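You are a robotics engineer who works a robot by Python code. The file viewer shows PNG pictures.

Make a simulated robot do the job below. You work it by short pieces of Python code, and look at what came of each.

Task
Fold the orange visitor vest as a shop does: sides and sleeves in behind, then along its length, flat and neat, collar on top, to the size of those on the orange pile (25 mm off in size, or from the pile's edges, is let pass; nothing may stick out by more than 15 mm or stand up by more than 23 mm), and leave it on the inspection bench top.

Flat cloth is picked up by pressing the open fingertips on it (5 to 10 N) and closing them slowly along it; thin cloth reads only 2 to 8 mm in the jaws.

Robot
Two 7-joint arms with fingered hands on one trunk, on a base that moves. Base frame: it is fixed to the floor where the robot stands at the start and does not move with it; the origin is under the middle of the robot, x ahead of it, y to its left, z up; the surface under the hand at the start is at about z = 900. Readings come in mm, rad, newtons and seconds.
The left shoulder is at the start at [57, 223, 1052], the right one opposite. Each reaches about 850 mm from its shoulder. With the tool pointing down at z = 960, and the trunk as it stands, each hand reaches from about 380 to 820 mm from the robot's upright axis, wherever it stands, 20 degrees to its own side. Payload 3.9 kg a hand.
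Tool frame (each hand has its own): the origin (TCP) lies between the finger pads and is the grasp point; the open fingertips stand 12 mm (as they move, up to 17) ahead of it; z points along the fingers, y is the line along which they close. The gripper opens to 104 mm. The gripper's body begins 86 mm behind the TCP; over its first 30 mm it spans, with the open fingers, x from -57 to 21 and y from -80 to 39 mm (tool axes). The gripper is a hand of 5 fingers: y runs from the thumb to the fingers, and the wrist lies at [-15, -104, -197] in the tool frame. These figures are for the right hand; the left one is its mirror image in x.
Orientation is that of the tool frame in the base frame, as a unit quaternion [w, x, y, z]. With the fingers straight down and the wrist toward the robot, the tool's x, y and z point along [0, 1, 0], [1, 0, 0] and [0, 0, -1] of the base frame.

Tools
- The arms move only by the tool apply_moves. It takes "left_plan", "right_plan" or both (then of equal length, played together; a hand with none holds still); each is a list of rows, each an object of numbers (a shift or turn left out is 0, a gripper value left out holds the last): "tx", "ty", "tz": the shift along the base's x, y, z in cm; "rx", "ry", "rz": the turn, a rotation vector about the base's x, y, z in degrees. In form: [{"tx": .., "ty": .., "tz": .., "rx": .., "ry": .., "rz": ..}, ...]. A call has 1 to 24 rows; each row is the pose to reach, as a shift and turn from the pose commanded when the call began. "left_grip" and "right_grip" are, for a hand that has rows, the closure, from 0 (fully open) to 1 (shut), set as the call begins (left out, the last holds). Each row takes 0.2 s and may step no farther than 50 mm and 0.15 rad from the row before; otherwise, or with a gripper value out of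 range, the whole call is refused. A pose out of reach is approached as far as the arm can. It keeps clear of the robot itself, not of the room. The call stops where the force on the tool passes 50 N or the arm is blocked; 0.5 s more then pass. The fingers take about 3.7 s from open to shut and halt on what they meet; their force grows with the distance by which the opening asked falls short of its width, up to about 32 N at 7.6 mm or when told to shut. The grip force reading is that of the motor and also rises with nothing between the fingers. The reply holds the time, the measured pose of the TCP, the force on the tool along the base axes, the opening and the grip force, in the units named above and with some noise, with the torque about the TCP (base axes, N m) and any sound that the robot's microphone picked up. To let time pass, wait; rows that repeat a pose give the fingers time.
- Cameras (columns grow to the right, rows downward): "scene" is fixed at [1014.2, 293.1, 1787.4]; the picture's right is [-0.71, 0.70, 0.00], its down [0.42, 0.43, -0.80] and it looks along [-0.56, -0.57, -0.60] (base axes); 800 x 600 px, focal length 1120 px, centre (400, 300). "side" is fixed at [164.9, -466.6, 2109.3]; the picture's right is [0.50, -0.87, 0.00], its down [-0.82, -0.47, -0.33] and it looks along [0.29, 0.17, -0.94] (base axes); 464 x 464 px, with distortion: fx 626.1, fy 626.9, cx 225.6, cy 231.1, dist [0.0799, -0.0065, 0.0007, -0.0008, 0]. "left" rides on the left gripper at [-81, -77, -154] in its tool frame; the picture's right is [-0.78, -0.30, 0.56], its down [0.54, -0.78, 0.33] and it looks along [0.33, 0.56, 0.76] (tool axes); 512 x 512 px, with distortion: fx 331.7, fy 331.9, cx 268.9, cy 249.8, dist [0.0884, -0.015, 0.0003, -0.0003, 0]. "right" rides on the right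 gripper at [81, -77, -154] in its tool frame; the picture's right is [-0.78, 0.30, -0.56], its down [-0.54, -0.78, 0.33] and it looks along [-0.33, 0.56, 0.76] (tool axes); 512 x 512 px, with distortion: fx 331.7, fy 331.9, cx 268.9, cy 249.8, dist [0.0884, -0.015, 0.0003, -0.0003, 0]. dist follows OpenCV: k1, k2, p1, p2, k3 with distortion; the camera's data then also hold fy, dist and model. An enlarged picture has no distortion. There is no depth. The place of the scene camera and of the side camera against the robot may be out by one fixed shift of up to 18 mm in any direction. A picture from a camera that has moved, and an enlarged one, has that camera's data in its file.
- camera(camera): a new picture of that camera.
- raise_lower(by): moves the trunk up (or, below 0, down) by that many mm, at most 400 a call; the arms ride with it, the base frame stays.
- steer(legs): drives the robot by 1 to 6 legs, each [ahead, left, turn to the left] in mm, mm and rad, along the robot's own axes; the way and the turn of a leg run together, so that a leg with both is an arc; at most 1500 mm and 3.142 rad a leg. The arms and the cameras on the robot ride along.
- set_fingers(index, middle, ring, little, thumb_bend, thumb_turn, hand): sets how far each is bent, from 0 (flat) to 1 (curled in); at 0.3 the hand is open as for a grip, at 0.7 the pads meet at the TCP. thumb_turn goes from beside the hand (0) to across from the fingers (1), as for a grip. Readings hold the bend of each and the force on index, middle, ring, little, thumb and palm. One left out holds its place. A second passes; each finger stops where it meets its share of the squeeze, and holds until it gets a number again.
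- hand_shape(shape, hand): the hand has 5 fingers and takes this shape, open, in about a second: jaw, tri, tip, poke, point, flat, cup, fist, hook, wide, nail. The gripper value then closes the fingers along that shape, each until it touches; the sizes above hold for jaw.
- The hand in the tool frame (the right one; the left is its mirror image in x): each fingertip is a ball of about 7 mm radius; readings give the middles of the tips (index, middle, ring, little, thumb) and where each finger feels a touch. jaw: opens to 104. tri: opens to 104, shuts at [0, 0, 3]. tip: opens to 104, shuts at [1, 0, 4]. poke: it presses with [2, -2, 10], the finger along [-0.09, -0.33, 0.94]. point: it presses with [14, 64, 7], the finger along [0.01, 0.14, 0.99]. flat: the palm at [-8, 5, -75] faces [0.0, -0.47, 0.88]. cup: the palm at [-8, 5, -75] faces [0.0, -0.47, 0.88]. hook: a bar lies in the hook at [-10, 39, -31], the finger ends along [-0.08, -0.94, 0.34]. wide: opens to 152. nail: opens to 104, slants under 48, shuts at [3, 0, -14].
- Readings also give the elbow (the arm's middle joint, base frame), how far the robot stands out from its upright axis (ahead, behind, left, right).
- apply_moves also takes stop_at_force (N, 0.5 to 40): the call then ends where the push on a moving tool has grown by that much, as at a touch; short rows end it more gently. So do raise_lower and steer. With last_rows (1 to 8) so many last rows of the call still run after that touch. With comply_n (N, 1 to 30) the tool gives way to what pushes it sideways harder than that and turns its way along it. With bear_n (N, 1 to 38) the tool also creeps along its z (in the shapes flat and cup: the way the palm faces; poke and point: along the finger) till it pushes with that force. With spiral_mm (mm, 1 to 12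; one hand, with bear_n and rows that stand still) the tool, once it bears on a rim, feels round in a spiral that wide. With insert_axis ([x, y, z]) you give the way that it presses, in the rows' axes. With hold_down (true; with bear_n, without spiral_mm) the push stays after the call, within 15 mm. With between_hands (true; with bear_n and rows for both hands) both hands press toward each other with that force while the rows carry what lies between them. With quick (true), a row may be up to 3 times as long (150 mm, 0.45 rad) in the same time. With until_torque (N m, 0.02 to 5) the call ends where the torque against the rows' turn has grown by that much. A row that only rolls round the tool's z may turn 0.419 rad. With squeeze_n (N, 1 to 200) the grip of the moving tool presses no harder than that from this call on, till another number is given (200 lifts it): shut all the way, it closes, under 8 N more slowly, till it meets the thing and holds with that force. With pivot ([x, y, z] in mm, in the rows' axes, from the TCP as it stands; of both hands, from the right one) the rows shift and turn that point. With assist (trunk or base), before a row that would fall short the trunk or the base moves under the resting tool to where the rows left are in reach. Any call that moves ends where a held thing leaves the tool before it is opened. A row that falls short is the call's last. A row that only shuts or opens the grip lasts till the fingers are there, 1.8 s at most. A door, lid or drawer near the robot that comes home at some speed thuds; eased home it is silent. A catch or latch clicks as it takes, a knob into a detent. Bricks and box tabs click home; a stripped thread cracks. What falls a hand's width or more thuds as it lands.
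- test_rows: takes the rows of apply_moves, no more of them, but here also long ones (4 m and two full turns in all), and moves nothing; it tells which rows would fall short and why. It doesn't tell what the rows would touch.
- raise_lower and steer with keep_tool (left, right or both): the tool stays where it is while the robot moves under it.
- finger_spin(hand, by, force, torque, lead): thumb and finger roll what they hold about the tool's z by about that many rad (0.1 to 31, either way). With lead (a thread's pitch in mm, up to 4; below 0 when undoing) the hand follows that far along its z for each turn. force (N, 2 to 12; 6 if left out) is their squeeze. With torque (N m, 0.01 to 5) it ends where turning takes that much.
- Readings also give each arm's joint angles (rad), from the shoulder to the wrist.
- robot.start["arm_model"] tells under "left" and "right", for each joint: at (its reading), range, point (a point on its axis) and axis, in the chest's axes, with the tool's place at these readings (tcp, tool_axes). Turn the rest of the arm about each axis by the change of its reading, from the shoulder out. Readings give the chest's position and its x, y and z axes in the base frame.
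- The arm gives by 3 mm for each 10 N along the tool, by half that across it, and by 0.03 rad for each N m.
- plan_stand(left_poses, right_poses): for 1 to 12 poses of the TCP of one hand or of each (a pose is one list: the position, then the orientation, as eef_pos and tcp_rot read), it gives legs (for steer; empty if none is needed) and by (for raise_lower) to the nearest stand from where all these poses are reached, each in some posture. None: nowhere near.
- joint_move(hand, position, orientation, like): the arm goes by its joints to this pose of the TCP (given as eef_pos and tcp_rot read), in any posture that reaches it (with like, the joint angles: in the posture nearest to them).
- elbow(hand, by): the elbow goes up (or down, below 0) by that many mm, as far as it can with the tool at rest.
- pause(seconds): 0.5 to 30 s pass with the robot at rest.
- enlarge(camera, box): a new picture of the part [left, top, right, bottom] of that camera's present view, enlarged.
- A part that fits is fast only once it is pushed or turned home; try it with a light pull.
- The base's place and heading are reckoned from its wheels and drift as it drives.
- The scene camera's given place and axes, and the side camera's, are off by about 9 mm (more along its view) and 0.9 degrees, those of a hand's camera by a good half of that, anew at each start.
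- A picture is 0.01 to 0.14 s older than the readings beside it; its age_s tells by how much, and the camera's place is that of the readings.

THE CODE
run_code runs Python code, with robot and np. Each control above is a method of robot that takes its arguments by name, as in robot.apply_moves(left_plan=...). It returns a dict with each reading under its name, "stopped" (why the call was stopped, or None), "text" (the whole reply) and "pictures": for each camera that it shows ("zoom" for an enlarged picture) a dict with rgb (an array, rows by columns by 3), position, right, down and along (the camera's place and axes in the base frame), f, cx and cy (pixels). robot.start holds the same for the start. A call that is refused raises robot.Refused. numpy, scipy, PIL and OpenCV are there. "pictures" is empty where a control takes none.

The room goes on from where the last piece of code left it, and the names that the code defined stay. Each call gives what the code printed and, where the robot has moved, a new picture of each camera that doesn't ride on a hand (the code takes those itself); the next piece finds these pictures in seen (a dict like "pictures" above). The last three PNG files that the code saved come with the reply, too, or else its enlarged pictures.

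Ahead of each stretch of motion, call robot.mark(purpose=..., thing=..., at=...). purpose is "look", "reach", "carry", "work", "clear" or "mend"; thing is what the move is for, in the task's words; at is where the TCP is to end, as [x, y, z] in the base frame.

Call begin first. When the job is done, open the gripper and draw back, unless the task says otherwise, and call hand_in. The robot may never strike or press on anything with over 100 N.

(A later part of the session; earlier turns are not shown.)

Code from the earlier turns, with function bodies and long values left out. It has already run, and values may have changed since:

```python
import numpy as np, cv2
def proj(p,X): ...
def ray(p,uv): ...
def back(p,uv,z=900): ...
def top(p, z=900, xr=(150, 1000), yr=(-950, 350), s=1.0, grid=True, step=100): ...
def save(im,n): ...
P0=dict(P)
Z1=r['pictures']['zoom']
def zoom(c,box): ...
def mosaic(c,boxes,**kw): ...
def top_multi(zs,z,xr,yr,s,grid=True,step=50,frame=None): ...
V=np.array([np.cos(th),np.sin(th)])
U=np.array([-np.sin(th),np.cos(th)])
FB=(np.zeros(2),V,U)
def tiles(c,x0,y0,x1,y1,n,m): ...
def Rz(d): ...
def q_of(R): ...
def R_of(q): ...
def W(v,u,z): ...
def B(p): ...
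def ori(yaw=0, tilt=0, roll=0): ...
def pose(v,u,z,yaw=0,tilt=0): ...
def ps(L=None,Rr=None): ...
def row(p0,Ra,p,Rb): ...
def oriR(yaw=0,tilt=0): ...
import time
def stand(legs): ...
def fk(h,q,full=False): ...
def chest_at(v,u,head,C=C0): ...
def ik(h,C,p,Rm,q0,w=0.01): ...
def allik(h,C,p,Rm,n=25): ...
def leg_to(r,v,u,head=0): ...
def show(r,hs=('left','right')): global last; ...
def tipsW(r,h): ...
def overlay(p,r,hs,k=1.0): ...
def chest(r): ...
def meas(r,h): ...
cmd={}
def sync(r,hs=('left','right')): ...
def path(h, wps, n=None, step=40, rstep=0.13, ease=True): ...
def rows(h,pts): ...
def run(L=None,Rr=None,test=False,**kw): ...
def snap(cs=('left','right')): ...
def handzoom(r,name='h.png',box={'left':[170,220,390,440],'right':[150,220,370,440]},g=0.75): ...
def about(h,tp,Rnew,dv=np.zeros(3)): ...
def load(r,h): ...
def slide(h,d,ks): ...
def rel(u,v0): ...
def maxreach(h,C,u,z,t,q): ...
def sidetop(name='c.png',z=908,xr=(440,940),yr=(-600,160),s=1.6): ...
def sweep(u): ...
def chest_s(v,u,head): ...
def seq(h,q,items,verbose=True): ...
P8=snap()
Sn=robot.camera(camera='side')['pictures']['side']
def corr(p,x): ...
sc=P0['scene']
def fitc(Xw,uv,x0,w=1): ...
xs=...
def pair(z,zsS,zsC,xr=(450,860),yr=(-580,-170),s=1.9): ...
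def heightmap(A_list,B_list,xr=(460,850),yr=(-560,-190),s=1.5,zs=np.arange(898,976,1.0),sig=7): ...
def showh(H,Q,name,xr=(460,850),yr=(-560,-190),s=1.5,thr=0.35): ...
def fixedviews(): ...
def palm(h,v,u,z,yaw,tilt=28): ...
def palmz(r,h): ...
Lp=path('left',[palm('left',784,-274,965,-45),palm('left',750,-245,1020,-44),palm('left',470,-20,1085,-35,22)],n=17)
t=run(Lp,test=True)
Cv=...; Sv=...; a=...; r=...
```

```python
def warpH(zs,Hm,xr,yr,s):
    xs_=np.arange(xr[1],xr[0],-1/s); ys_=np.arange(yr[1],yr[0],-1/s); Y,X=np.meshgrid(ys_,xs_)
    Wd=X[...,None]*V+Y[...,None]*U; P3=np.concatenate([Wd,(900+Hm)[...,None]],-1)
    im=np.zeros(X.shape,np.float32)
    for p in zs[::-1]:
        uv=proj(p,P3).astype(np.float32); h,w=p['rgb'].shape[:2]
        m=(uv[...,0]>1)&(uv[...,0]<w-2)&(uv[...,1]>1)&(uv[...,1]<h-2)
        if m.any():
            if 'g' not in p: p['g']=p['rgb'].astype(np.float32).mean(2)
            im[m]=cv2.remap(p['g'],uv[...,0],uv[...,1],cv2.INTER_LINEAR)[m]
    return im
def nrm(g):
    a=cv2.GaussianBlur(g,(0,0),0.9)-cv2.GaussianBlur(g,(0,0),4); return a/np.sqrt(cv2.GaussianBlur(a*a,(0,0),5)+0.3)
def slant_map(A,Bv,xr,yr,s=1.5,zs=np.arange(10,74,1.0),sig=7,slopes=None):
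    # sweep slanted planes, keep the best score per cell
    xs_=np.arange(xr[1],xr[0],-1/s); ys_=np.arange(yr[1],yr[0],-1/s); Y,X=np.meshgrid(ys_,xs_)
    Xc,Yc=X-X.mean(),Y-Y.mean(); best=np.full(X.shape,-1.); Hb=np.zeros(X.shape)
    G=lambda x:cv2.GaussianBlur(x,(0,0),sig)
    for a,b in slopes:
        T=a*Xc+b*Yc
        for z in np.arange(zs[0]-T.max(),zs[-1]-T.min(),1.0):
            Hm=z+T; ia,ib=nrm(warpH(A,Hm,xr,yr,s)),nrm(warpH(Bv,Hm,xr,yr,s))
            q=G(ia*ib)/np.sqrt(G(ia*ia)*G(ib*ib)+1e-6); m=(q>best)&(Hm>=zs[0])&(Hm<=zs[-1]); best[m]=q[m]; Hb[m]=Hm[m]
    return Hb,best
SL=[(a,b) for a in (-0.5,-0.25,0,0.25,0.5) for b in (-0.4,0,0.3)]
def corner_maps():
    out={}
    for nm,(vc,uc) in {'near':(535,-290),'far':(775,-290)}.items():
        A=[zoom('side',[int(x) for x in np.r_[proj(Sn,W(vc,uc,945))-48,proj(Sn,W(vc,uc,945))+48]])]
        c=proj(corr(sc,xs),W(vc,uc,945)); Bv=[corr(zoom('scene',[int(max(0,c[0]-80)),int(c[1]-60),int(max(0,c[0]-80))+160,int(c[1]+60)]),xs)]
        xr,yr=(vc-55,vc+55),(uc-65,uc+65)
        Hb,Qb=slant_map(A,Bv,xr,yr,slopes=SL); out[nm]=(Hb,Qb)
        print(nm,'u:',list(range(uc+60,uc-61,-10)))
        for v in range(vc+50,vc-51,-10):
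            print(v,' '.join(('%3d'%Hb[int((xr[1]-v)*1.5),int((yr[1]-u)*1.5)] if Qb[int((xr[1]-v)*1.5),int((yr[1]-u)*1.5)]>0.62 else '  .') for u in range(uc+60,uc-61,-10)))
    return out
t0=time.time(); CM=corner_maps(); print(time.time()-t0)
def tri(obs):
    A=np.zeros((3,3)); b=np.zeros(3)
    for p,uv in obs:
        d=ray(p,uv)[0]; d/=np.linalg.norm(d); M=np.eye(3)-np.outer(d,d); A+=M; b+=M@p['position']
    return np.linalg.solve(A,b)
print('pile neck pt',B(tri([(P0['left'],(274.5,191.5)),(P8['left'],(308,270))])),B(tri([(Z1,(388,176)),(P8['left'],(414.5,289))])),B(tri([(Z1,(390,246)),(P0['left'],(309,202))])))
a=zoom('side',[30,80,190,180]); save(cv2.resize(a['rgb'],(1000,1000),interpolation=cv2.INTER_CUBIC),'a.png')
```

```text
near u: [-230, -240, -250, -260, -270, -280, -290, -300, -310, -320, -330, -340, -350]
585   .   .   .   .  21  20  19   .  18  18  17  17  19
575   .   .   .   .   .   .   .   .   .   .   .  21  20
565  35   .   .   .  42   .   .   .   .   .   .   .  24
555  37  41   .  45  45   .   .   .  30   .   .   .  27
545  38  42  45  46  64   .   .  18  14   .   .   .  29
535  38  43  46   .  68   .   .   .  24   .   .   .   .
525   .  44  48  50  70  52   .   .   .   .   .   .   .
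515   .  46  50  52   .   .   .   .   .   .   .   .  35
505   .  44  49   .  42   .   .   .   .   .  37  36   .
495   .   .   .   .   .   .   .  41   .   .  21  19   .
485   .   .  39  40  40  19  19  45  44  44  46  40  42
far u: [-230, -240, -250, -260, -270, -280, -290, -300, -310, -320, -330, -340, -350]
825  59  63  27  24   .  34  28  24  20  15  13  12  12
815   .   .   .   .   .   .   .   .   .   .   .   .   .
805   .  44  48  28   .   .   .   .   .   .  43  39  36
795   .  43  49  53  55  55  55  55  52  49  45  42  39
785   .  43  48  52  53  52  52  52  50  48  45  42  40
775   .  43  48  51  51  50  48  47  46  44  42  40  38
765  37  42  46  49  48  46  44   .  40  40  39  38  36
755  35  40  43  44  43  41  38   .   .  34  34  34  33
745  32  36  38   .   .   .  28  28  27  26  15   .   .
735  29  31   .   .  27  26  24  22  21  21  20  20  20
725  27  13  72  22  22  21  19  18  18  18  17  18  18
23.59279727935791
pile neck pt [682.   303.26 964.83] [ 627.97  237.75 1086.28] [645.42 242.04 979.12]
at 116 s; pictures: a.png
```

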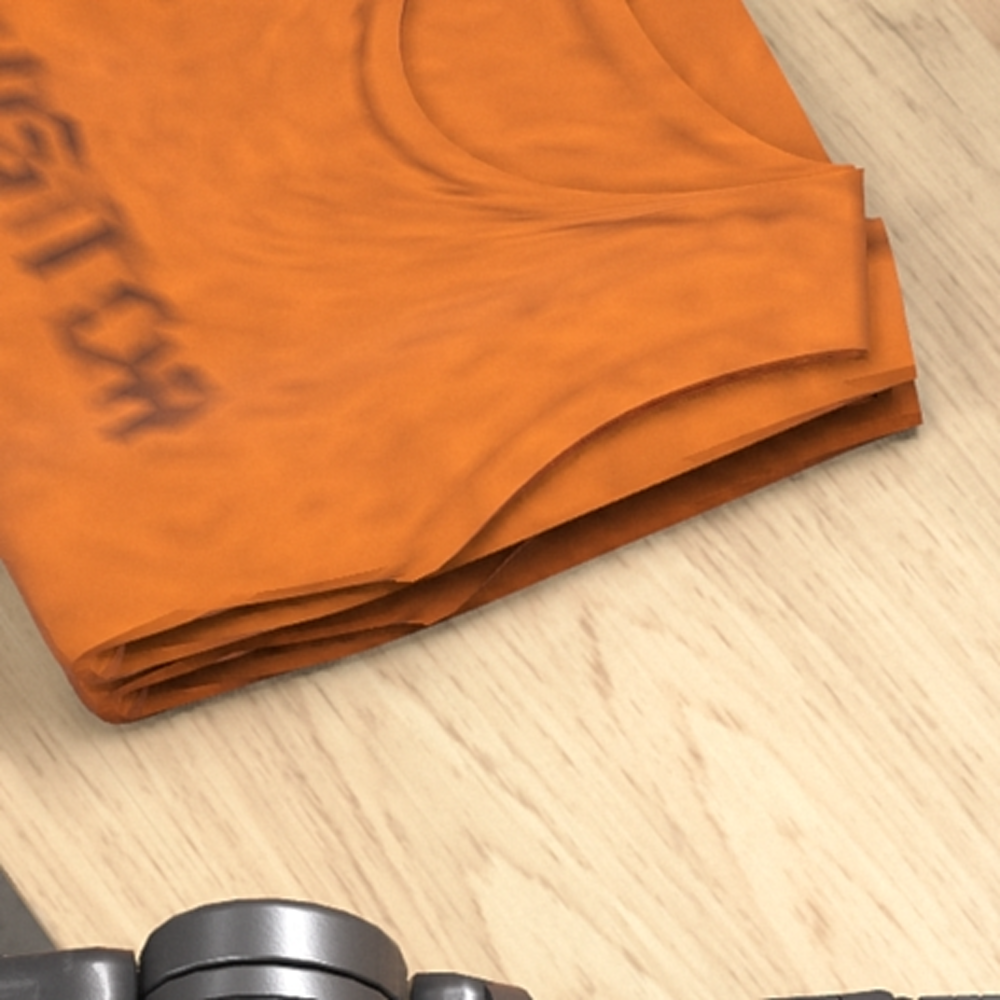

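```python
def pair(z,S,Cc,xr=(450,860),yr=(-580,-170),s=1.9):
    return np.hstack([top_multi(S,z,xr,yr,s,frame=FB),top_multi(Cc,z,xr,yr,s,frame=FB)])
save(np.vstack([pair(940,Sv,Cv,(480,600),(-580,-440),5),pair(940,Sv,Cv,(700,820),(-580,-440),5)]),'a.png')
zr=zoom('right',[80,200,330,400]); zl=zoom('left',[256,60,512,380]); P17=snap()
save(np.hstack([cv2.resize(zr['rgb'],(768,768),interpolation=cv2.INTER_CUBIC),cv2.resize(P17['left']['rgb'],(768,768),interpolation=cv2.INTER_CUBIC)]),'h.png')
```

```text
at 116 s; pictures: a.png, h.png
```

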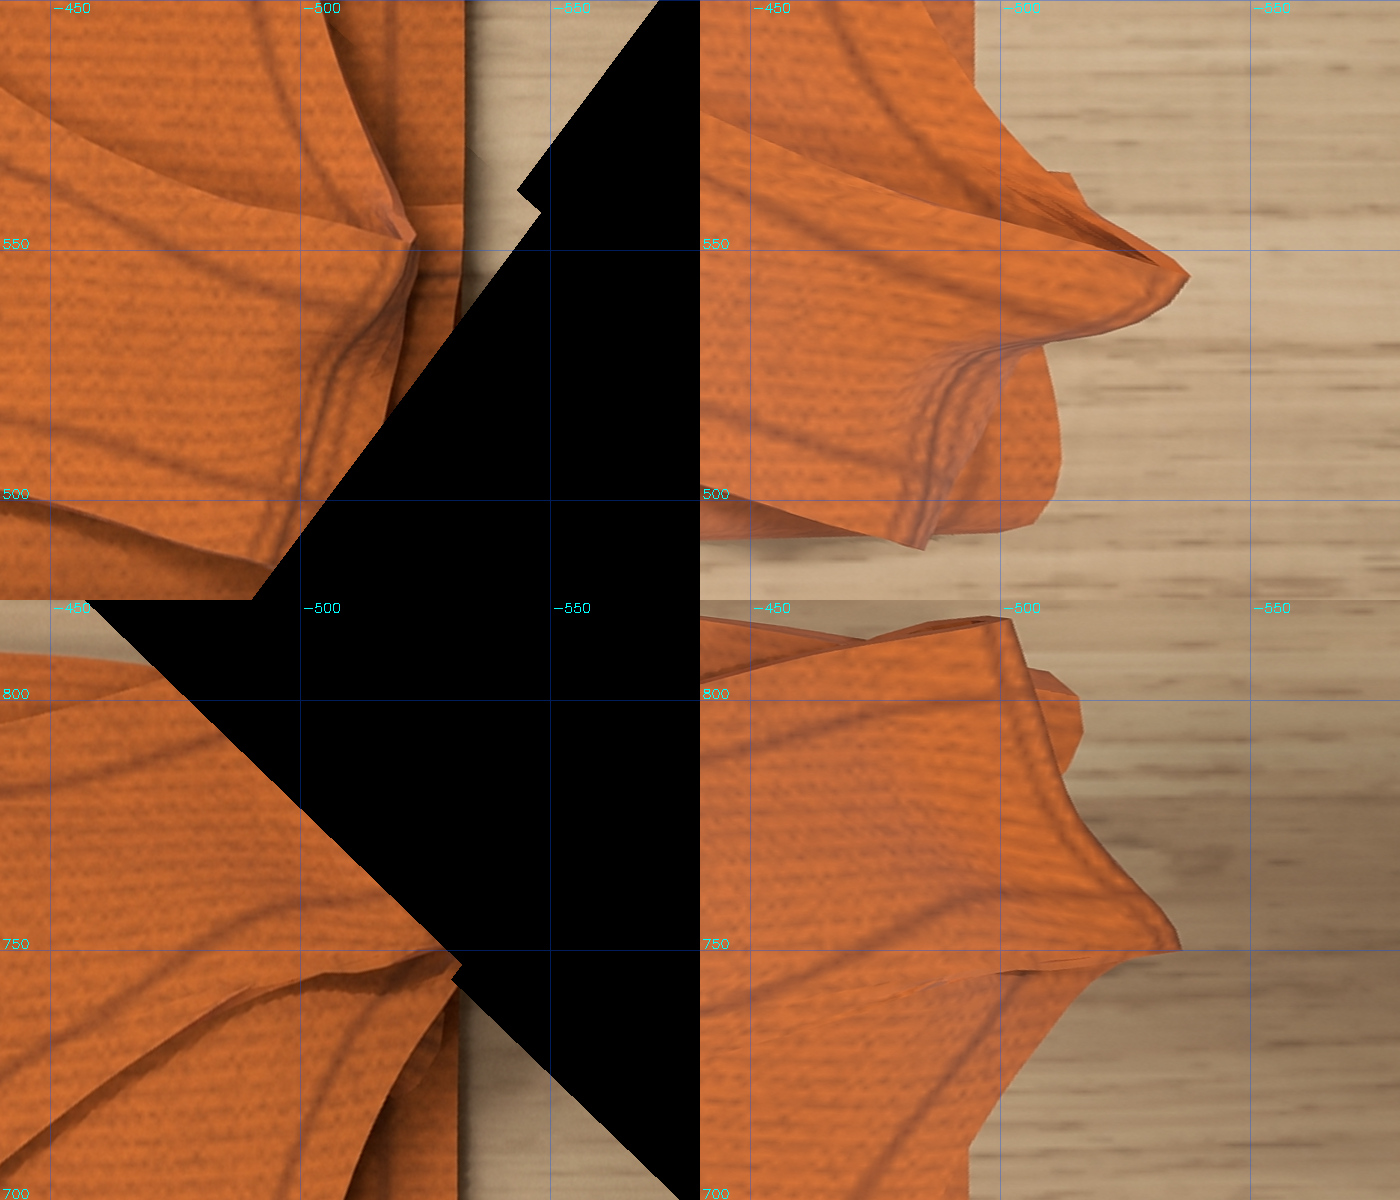

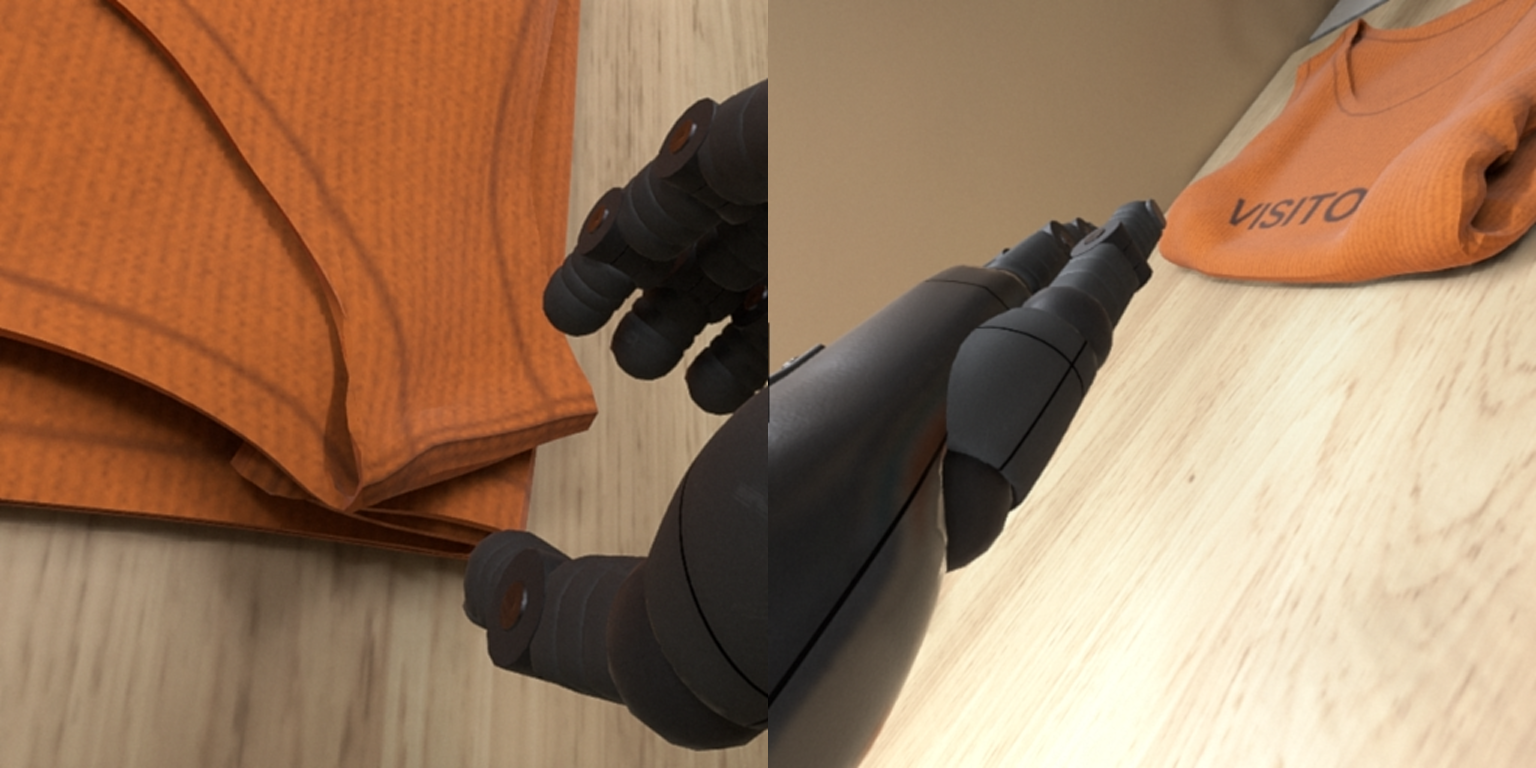

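```python
robot.mark(purpose='work',thing='orange visitor vest, press near fold corner flat',at=[float(a) for a in palm('left',522,-268,925,-62)[0]])
Lp=path('left',[palm('left',508,-215,1020,-56),palm('left',521,-262,975,-61),palm('left',522,-266,940,-62)],n=14)
t=run(Lp+[palm('left',522,-266,920,-62)],test=True)
C=chest(last); q=np.array(last['left_joint angles'])
for p,Rm in Lp+[palm('left',522,-266,920,-62)]: q,e,er,pts=ik('left',C,p,Rm,q); print(pts[3].round(),end=' ')
if 'every row' in t['text']:
    r=run(Lp); show(r,['left'])
    r=run([cmd['left']]*24,bear_n=30); show(r,['left']); print(palmz(r,'left'),load(r,'left'))
```

```text
every row is in reach
left fingertips at the last pose, as now bent (base frame): [[361.0, -556.0, 905.0], [384.0, -565.0, 906.0], [404.0, -554.0, 905.0], [425.0, -528.0, 906.0], [328.0, -513.0, 906.0]]
[ 104.  223. 1121.] [ 118.  222. 1121.] [ 134.  221. 1119.] [ 153.  218. 1118.] [ 175.  214. 1115.] [ 198.  207. 1111.] [ 221.  199. 1105.] [ 244.  188. 1099.] [ 266.  176. 1093.] [ 282.  164. 1083.] [ 297.  152. 1074.] [ 309.  141. 1065.] [ 310.  137. 1055.] [ 311.  134. 1047.] [ 310.  132. 1037.] stopped: None t 119.3 base [  94.4 -334.6] 8.2
left vuz [ 528.4 -295.2  861.3] z-ax [ 0.23 -0.42 -0.88] y-ax [ 0.41 -0.78  0.47] F [1.0, 0.8, 5.5] w 96.0 gf 0.0 ff [0.0, 0.1, 0.0, 0.0, 0.0, 0.1]
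   tips [[-11.2, 96.6, -24.7], [10.8, 105.5, -19.6], [32.1, 96.8, -23.8], [55.1, 75.3, -36.0], [-40.3, 56.6, -47.2]] q [1.391, 0.757, -1.688, 1.983, 1.091, -0.243, 0.183] elb [ 308.  134. 1051.]
stopped: None t 124.7 base [  94.4 -334.6] 8.2
left vuz [ 528.6 -297.2  853.6] z-ax [ 0.23 -0.43 -0.87] y-ax [ 0.4  -0.77  0.49] F [0.9, 2.4, 29.9] w 96.0 gf 0.0 ff [0.0, 0.0, 0.0, 0.0, 0.1, 0.0]
   tips [[-11.2, 96.6, -24.7], [12.0, 109.0, -22.5], [33.6, 96.1, -24.2], [54.3, 74.5, -36.2], [-38.0, 57.0, -46.9]] q [1.379, 0.749, -1.71, 1.957, 1.1, -0.194, 0.161] elb [ 309.  132. 1047.]
[ 520.4 -264.8  921.4] [-5.2 -5.6 29.9]
at 125 s; pictures: scene, side
```

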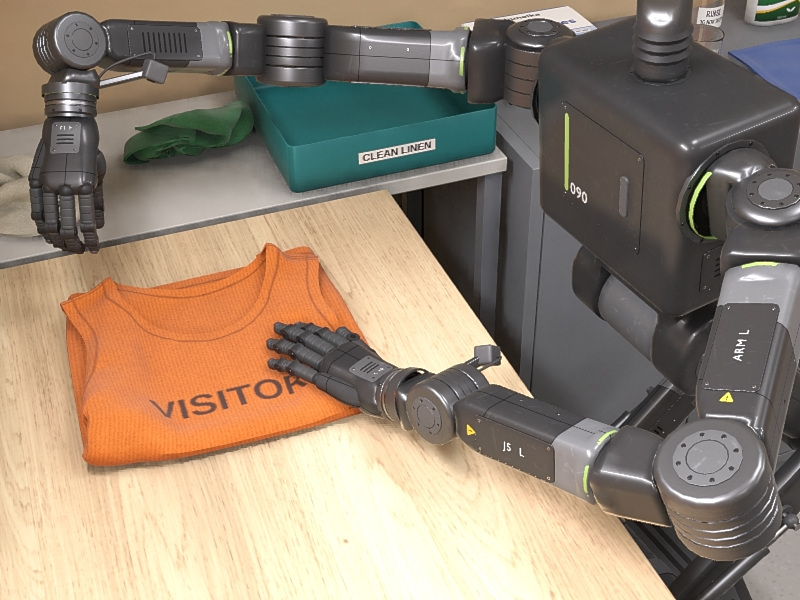

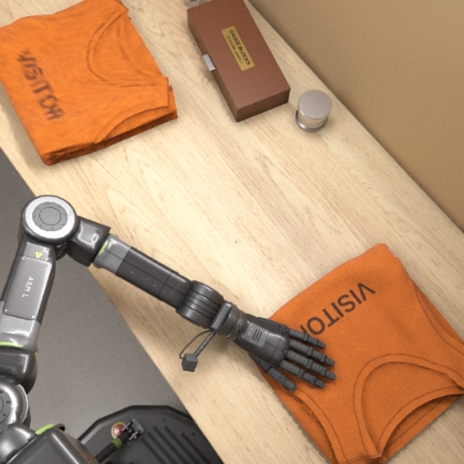

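```python
robot.mark(purpose='work',thing='orange visitor vest, pat near shoulder flat',at=[float(a) for a in palm('left',543,-500,925,-66,26)[0]])
Lp=path('left',[palm('left',521,-266,960,-62),palm('left',525,-300,1000,-63),palm('left',538,-440,1000,-65,27),palm('left',542,-482,972,-66,26),palm('left',543,-498,945,-66,26)],n=17)
t=run(Lp+[palm('left',543,-498,915,-66,26)],test=True)
if 'every row' in t['text']:
    r=run(Lp); show(r,['left'])
    r=run([cmd['left']]*12,bear_n=18); show(r,['left']); print(palmz(r,'left'),load(r,'left'))
    a=zoom('scene',[180,200,480,425]); save(a['rgb'],'a.png')
```

```text
every row is in reach
left fingertips at the last pose, as now bent (base frame): [[282.0, -778.0, 890.0], [304.0, -790.0, 894.0], [326.0, -778.0, 889.0], [348.0, -752.0, 891.0], [255.0, -733.0, 894.0]]
stopped: None t 128.6 base [  94.3 -334.5] 8.2
left vuz [ 546.6 -525.3  858.7] z-ax [ 0.17 -0.38 -0.91] y-ax [ 0.37 -0.83  0.41] F [0.5, 1.0, 2.2] w 0.0 gf 0.1 ff [0.0, 0.1, 0.1, 0.0, 0.0, 0.0]
   tips [[-12.1, 95.7, -24.2], [9.8, 106.1, -19.2], [33.6, 97.2, -22.7], [54.8, 75.8, -36.1], [-39.6, 55.4, -46.5]] q [1.328, 0.061, -1.578, 1.559, 0.846, -0.508, 0.456] elb [ 405.  -65. 1012.]
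stopped: None t 131.6 base [  94.4 -334.6] 8.2
left vuz [ 545.  -525.4  851.3] z-ax [ 0.16 -0.38 -0.91] y-ax [ 0.38 -0.83  0.41] F [0.6, 1.6, 17.5] w 0.0 gf 0.0 ff [0.1, 0.0, 0.0, 0.0, 0.0, 0.0]
   tips [[-12.1, 95.7, -24.2], [9.8, 106.1, -19.2], [33.6, 97.2, -22.7], [54.8, 75.8, -36.1], [-37.2, 57.2, -46.7]] q [1.323, 0.056, -1.592, 1.541, 0.866, -0.492, 0.44] elb [ 405.  -66. 1010.]
[ 542.5 -497.9  921.7] [-28.2  27.6  17.5]
at 132 s; pictures: scene, side, a.png
```

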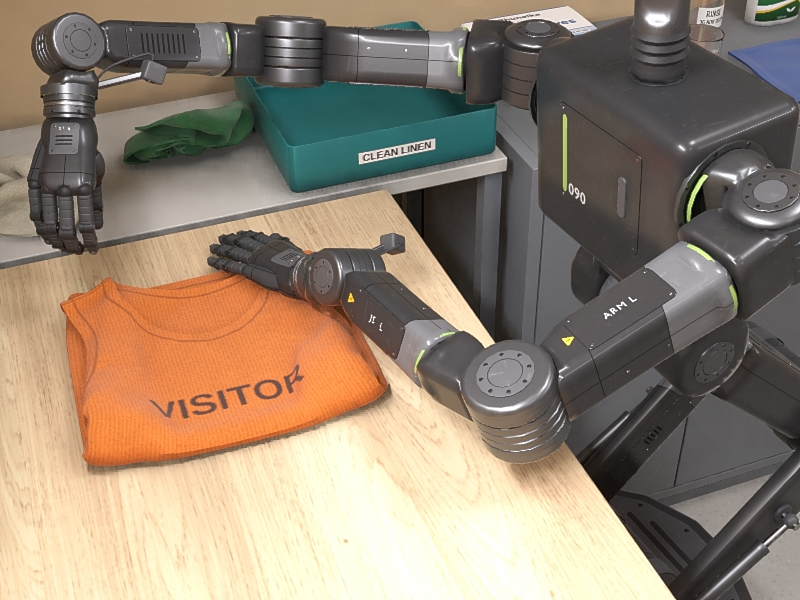

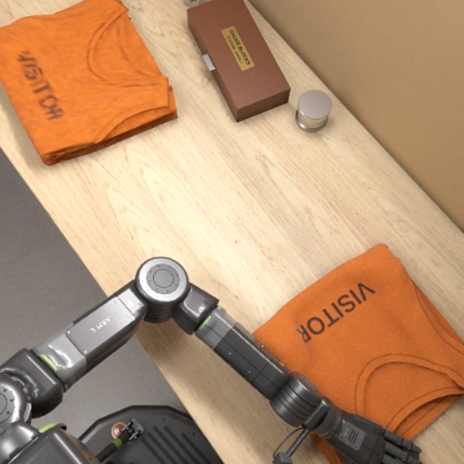

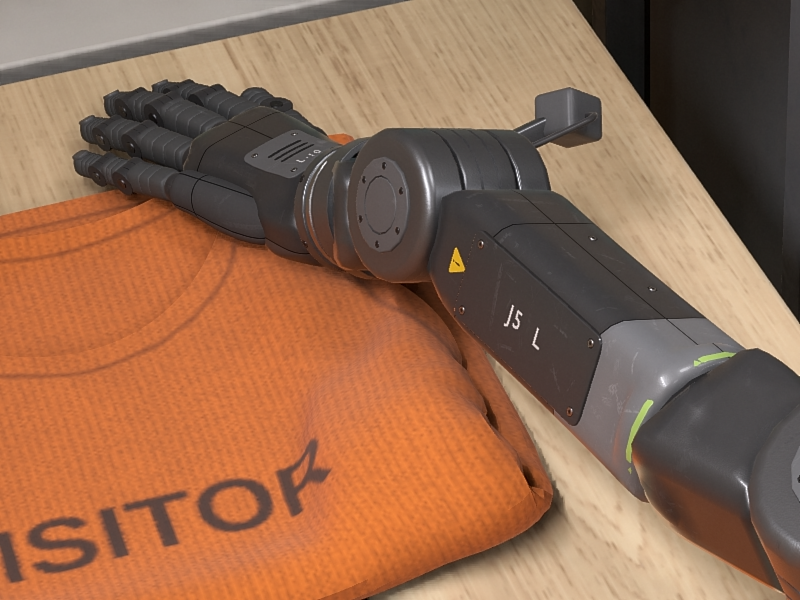

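```python
robot.mark(purpose='work',thing='orange visitor vest, press far fold corner flat',at=[float(a) for a in palm('left',787,-274,930,-45)[0]])
Cv_old,Sv_old=Cv,Sv
Lp=path('left',[palm('left',543,-500,955,-66,26),palm('left',556,-480,1005,-64,26),palm('left',700,-345,1025,-52,27),palm('left',786,-274,1005,-45)],n=16)
t=run(Lp,test=True)
if 'every row' in t['text']:
    r=run(Lp); show(r,['left'])
    Sv,Cv=fixedviews()
    save(np.vstack([pair(940,Sv_old,Cv_old,(470,600),(-580,-200),2),pair(940,Sv,Cv,(470,600),(-580,-200),2)]),'a.png')
    save(pair(940,Sv,Cv,(480,600),(-580,-440),5),'b.png')
```

```text
every row is in reach
left fingertips at the last pose, as now bent (base frame): [[632.0, -669.0, 994.0], [657.0, -671.0, 994.0], [675.0, -654.0, 993.0], [686.0, -623.0, 995.0], [595.0, -636.0, 996.0]]
stopped: None t 135.7 base [  94.4 -334.6] 8.2
left vuz [ 803.7 -301.4  925.9] z-ax [ 0.34 -0.33 -0.88] y-ax [ 0.62 -0.63  0.47] F [0.0, 0.1, 0.2] w 0.0 gf 0.1 ff [0.0, 0.0, 0.0, 0.0, 0.0, 0.1]
   tips [[-12.1, 95.7, -24.2], [9.8, 106.1, -19.2], [33.6, 97.2, -22.7], [54.8, 75.8, -36.1], [-40.5, 56.3, -47.1]] q [1.438, 0.18, -1.318, 0.878, 1.745, -0.517, -0.541] elb [ 408.  -24. 1053.]
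at 136 s; pictures: scene, side, a.png, b.png
```

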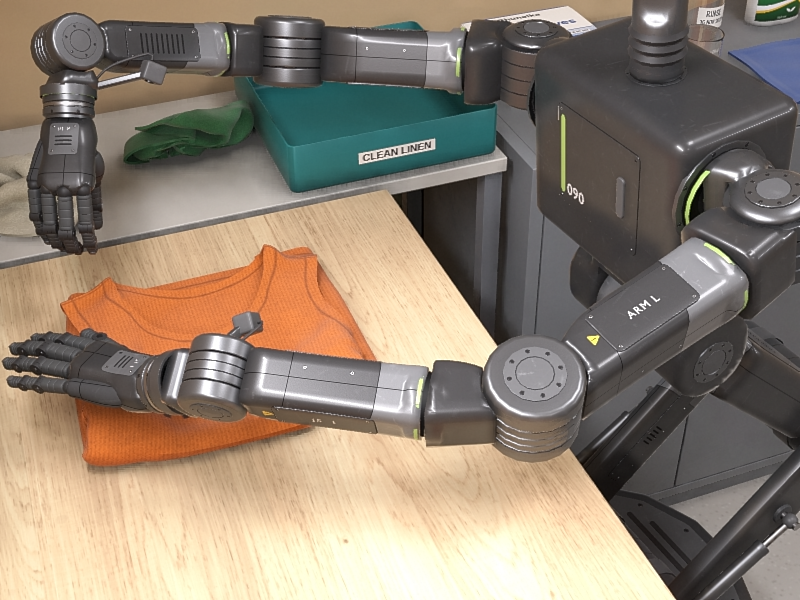

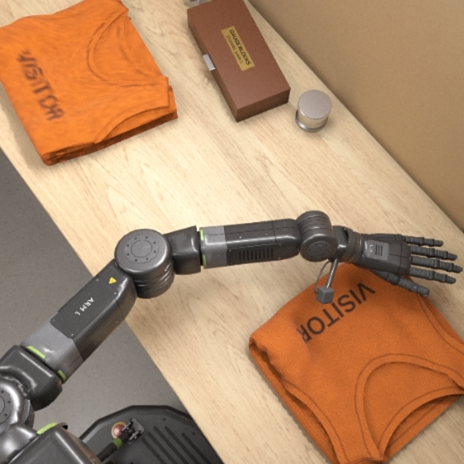

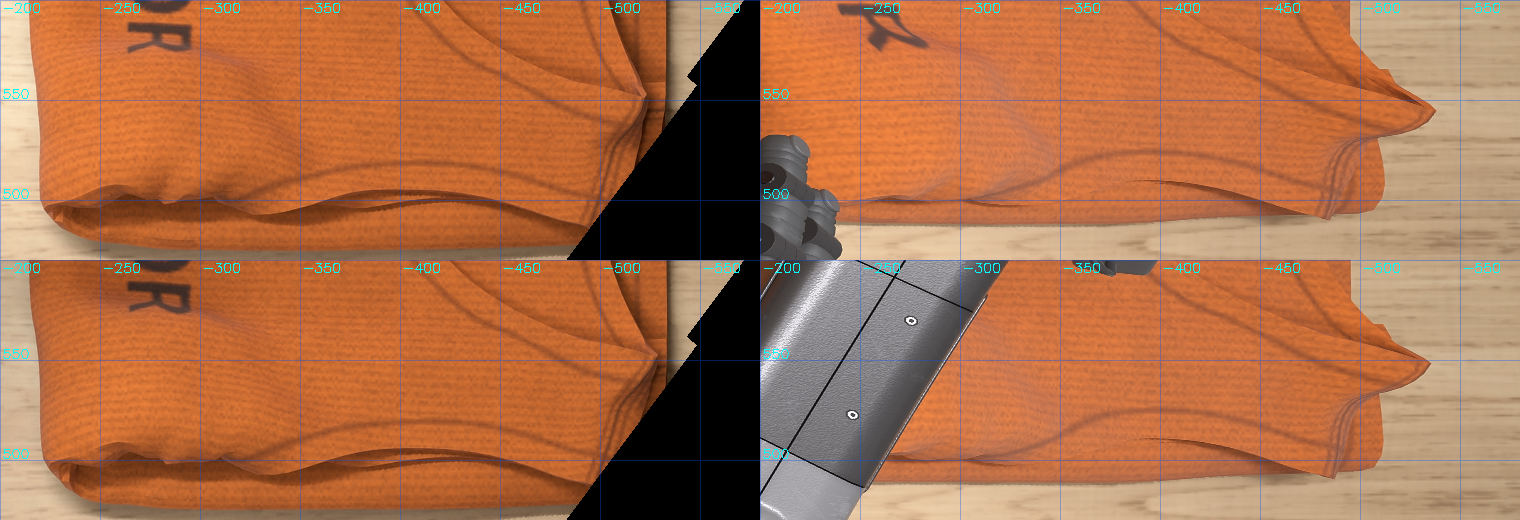

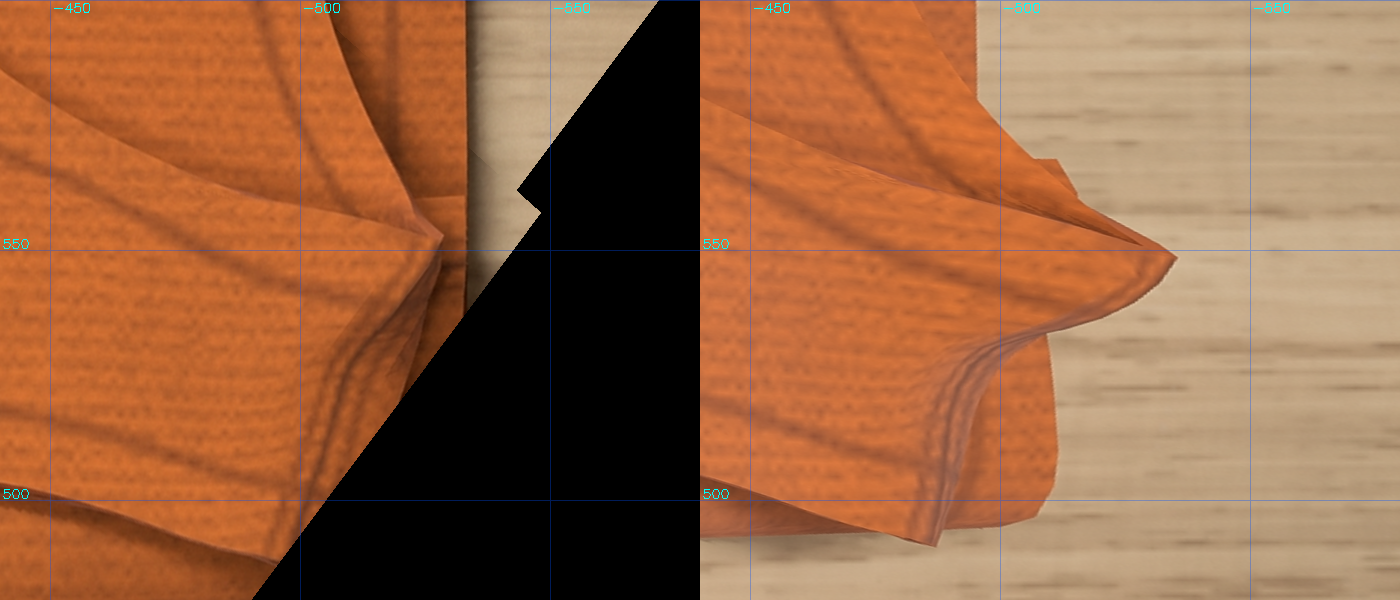

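```python
Lp=path('left',[palm('left',790,-274,948,-45)],n=5)
r=run(Lp); show(r,['left'])
r=run([cmd['left']]*24,bear_n=30); show(r,['left']); print(palmz(r,'left'),load(r,'left'))
robot.mark(purpose='clear',thing='orange visitor vest',at=[float(a) for a in palm('left',420,-20,1060,-35,22)[0]])
Lp=path('left',[palm('left',790,-274,965,-45),palm('left',750,-245,1020,-44),palm('left',425,-30,1065,-42,22)],n=18)
t=run(Lp,test=True)
if 'every row' in t['text']:
    r=run(Lp); show(r,['left'])
    Sv,Cv=fixedviews()
    CM2=corner_maps()
    save(pair(925,Sv,Cv),'b.png')
    a=zoom('scene',[40,220,420,505]); save(a['rgb'],'c.png')
```

```text
stopped: None t 137.2 base [  94.4 -334.6] 8.2
left vuz [ 807.8 -301.   870.6] z-ax [ 0.34 -0.33 -0.88] y-ax [ 0.62 -0.62  0.47] F [0.0, -0.1, 3.6] w 0.0 gf 0.1 ff [0.0, 0.1, 0.1, 0.0, 0.0, 0.0]
   tips [[-12.1, 95.7, -24.2], [9.8, 106.1, -19.2], [33.6, 97.2, -22.7], [54.8, 75.8, -36.1], [-40.5, 56.3, -47.1]] q [1.325, 0.119, -1.227, 0.757, 1.785, -0.499, -0.749] elb [ 403.  -45. 1018.]
stopped: None t 142.3 base [  94.4 -334.6] 8.2
left vuz [ 808.2 -302.   859.6] z-ax [ 0.34 -0.33 -0.88] y-ax [ 0.62 -0.62  0.47] F [-1.0, 1.7, 30.0] w 0.0 gf 0.1 ff [0.1, 0.1, 0.0, 0.0, 0.1, 0.0]
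   tips [[-12.1, 95.7, -24.2], [9.8, 106.1, -19.2], [33.6, 97.2, -22.7], [54.8, 75.8, -36.1], [-35.3, 57.7, -47.4]] q [1.302, 0.079, -1.178, 0.679, 1.81, -0.518, -0.838] elb [ 404.  -58. 1012.]
[ 791.4 -274.6  928. ] [-26.  13.  30.]
every row is in reach
left fingertips at the last pose, as now bent (base frame): [[402.0, -298.0, 1032.0], [427.0, -299.0, 1031.0], [444.0, -281.0, 1031.0], [454.0, -250.0, 1035.0], [363.0, -268.0, 1038.0]]
stopped: None t 146.5 base [  94.4 -334.6] 8.2
left vuz [435.9 -49.5 973.2] z-ax [ 0.28 -0.24 -0.93] y-ax [ 0.69 -0.62  0.37] F [0.2, 0.0, 0.1] w 0.0 gf 0.0 ff [0.0, 0.1, 0.1, 0.1, 0.0, 0.0]
   tips [[-12.1, 95.7, -24.2], [9.8, 106.1, -19.2], [33.6, 97.2, -22.7], [54.8, 75.8, -36.1], [-40.0, 55.4, -47.1]] q [1.379, 1.641, -1.304, 2.332, 1.873, -0.548, -0.356] elb [  50.  217. 1125.]
near u: [-230, -240, -250, -260, -270, -280, -290, -300, -310, -320, -330, -340, -350]
585   .   .   .   .  20  20  19  19  18  18  18  17  18
575  32   .   .   .   .   .   .   .   .   .   .  20  20
565  34  38   .   .  42   .   .   .   .   .   .  24  23
555  37  40   .   .  45   .   .   .   .   .   .   .  27
545  37  41  44   .  22  47   .   .   .   .   .   .   .
535  38  42  46   .  68  41   .  26   .   .   .   .   .
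525  39  43  47  50  50   .   .  26   .   .   .   .   .
515  40  45  48  50   .   .   .   .   .   .   .   .  38
505  39   .  48   .  41   .   .   .   .   .  38  37  36
495   .   .   .   .  42   .   .   .   .   .  21  19   .
485  10   .  36  40  41  17  17  45  44  43  42  39  68
far u: [-230, -240, -250, -260, -270, -280, -290, -300, -310, -320, -330, -340, -350]
825   .  62  23  22   .  28  23  18  15  15  15  37  13
815   .   .   .   .   .   .   .   .   .   .   .   .   .
805   .  43  24  27   .   .   .   .   .  45  41  38  36
795   .  43  49  53  54  54  54  53  50  47  44  42  40
785   .  43  48  52  51  51  50   .  48  46  43  41  39
775   .  43  47  50  49  49  47  45  44  42  40  39  38
765  36  41  45  47  46  45  42   .  39  38  37  35  35
755  34  38  16  42  42  40  37   .   .  31  31  31  31
745  30  34  37  37   .   .  29  27  25  25  25  25  26
735  28  29   .   .  26  25  24  22  21  20  20  20  20
725  26  25  68   .  21  20  19  18  18  17  18  18  18
at 147 s; pictures: scene, side, b.png, c.png
```

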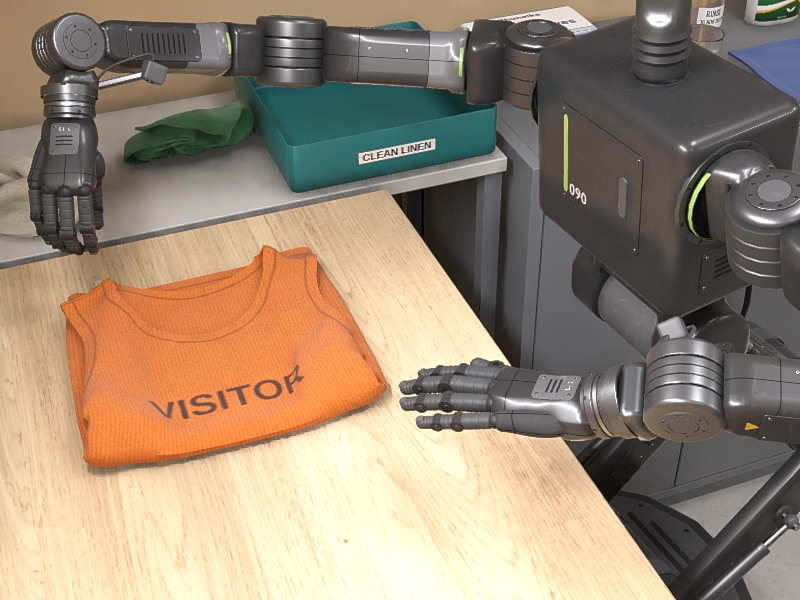

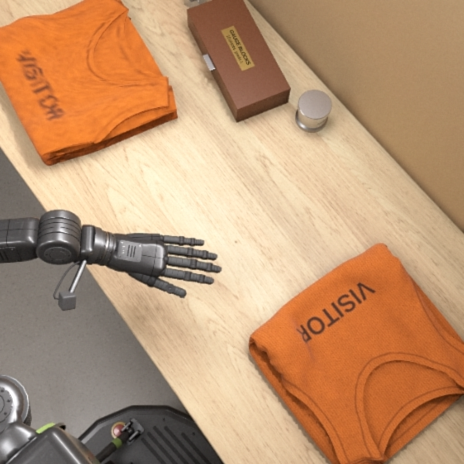

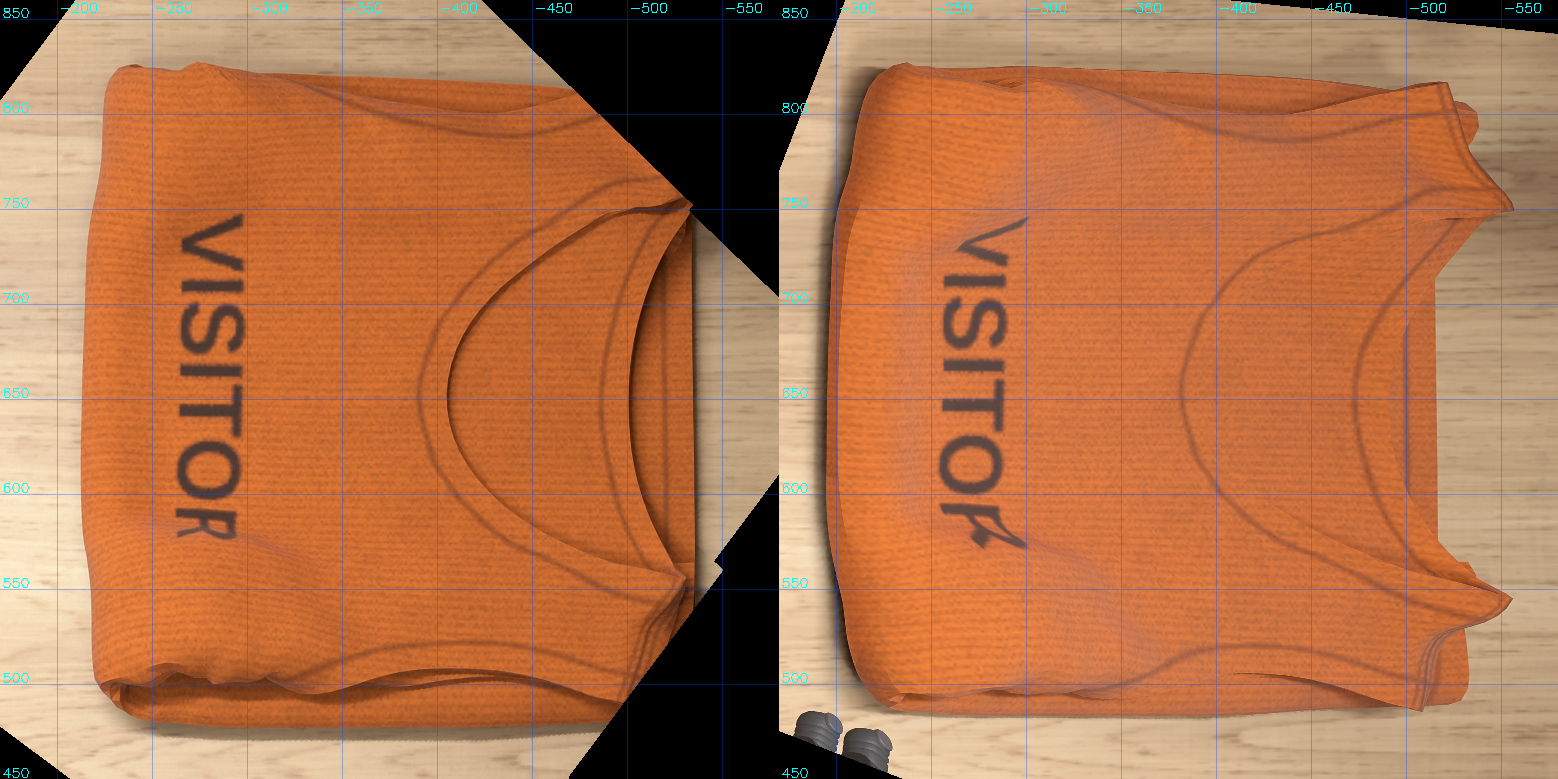

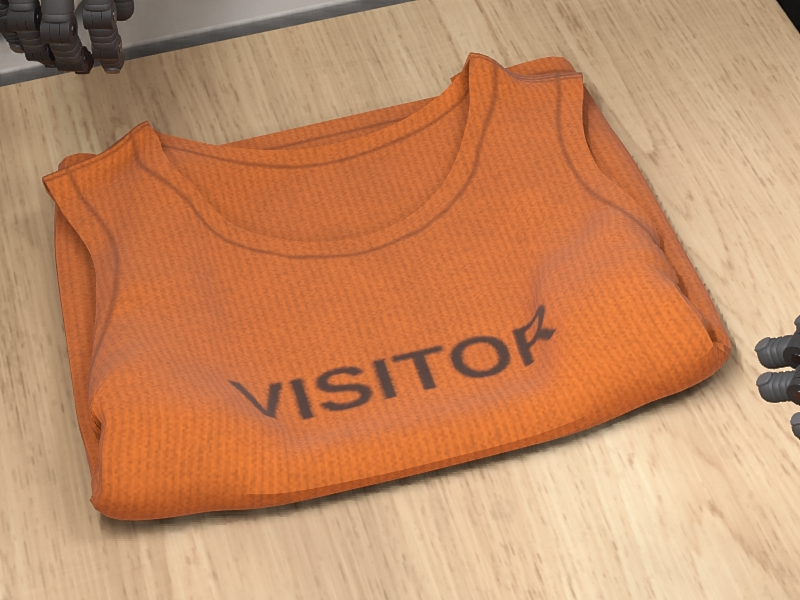

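```python
robot.mark(purpose='clear',thing='orange visitor vest',at=[float(a) for a in W(540,-620,1130)])
Rp=path('right',[(W(730,-540,1060),ori(62,0)),(W(540,-620,1130),ori(20,0))],n=14)
Lp=path('left',[palm('left',425,-10,1130,-36,20)],n=14)
t=run(Lp,Rp,test=True)
C=chest(last); q=np.array(last['right_joint angles'])
for p,Rm in Rp: q,e,er,pts=ik('right',C,p,Rm,q); print(pts[3].round(),end=' ')
if 'every row' in t['text']:
    r=run(Lp,Rp,left_grip=0,right_grip=0); show(r)
    Sv,Cv=fixedviews()
    save(pair(920,Sv,Cv),'b.png')
    S0=P0['scene']['rgb']; S1=robot.camera(camera='scene')['pictures']['scene']['rgb']
    D0=P0['side']['rgb']; D1=robot.camera(camera='side')['pictures']['side']['rgb']
    save(np.vstack([np.hstack([S0,cv2.resize(D0,(600,600))]),np.hstack([S1,cv2.resize(D1,(600,600))])]),'a.png')
```

```text
every row is in reach
left fingertips at the last pose, as now bent (base frame): [[421.0, -276.0, 1093.0], [445.0, -275.0, 1092.0], [460.0, -255.0, 1092.0], [467.0, -223.0, 1097.0], [374.0, -251.0, 1100.0]]
right fingertips at the last pose, as now bent (base frame): [[274.0, -779.0, 1126.0], [273.0, -796.0, 1126.0], [272.0, -813.0, 1130.0], [273.0, -828.0, 1142.0], [220.0, -782.0, 1127.0]]
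[ 450. -700. 1129.] [ 443. -713. 1132.] [ 436. -725. 1135.] [ 424. -741. 1137.] [ 410. -760. 1132.] [ 393. -778. 1132.] [ 376. -794. 1133.] [ 360. -807. 1135.] [ 344. -818. 1136.] [ 329. -828. 1138.] [ 316. -835. 1139.] [ 304. -841. 1141.] [ 294. -846. 1142.] [ 287. -849. 1143.] stopped: None t 150.6 base [  94.4 -334.6] 8.2
left vuz [ 437.4  -27.2 1036.3] z-ax [ 0.28 -0.2  -0.94] y-ax [ 0.76 -0.56  0.34] F [0.2, -0.1, 0.1] w 0.0 gf 0.1 ff [0.1, 0.1, 0.1, 0.1, 0.0, 0.0]
   tips [[-12.1, 95.7, -24.2], [9.8, 106.1, -19.2], [33.6, 97.2, -22.7], [54.8, 75.8, -36.1], [-40.0, 55.4, -47.1]] q [1.473, 1.649, -1.138, 2.299, 1.878, -0.757, -0.154] elb [  46.  215. 1129.]
right vuz [ 539.7 -619.8 1130.6] z-ax [-0.  0. -1.] y-ax [ 0.94  0.34 -0.  ] F [-0.1, 0.4, 0.0] w 95.4 gf 0.2 ff [0.0, 0.0, 0.0, 0.0, 0.0, 0.1]
   tips [[6.1, 58.5, 2.8], [-11.9, 59.0, 3.1], [-28.7, 60.2, 1.4], [-41.5, 56.4, -17.7], [0.2, -60.2, 0.5]] q [1.864, 1.356, -1.058, 1.998, 1.634, -1.62, 0.459] elb [ 285. -852. 1147.]
at 161 s; pictures: scene, side, b.png, a.png
```

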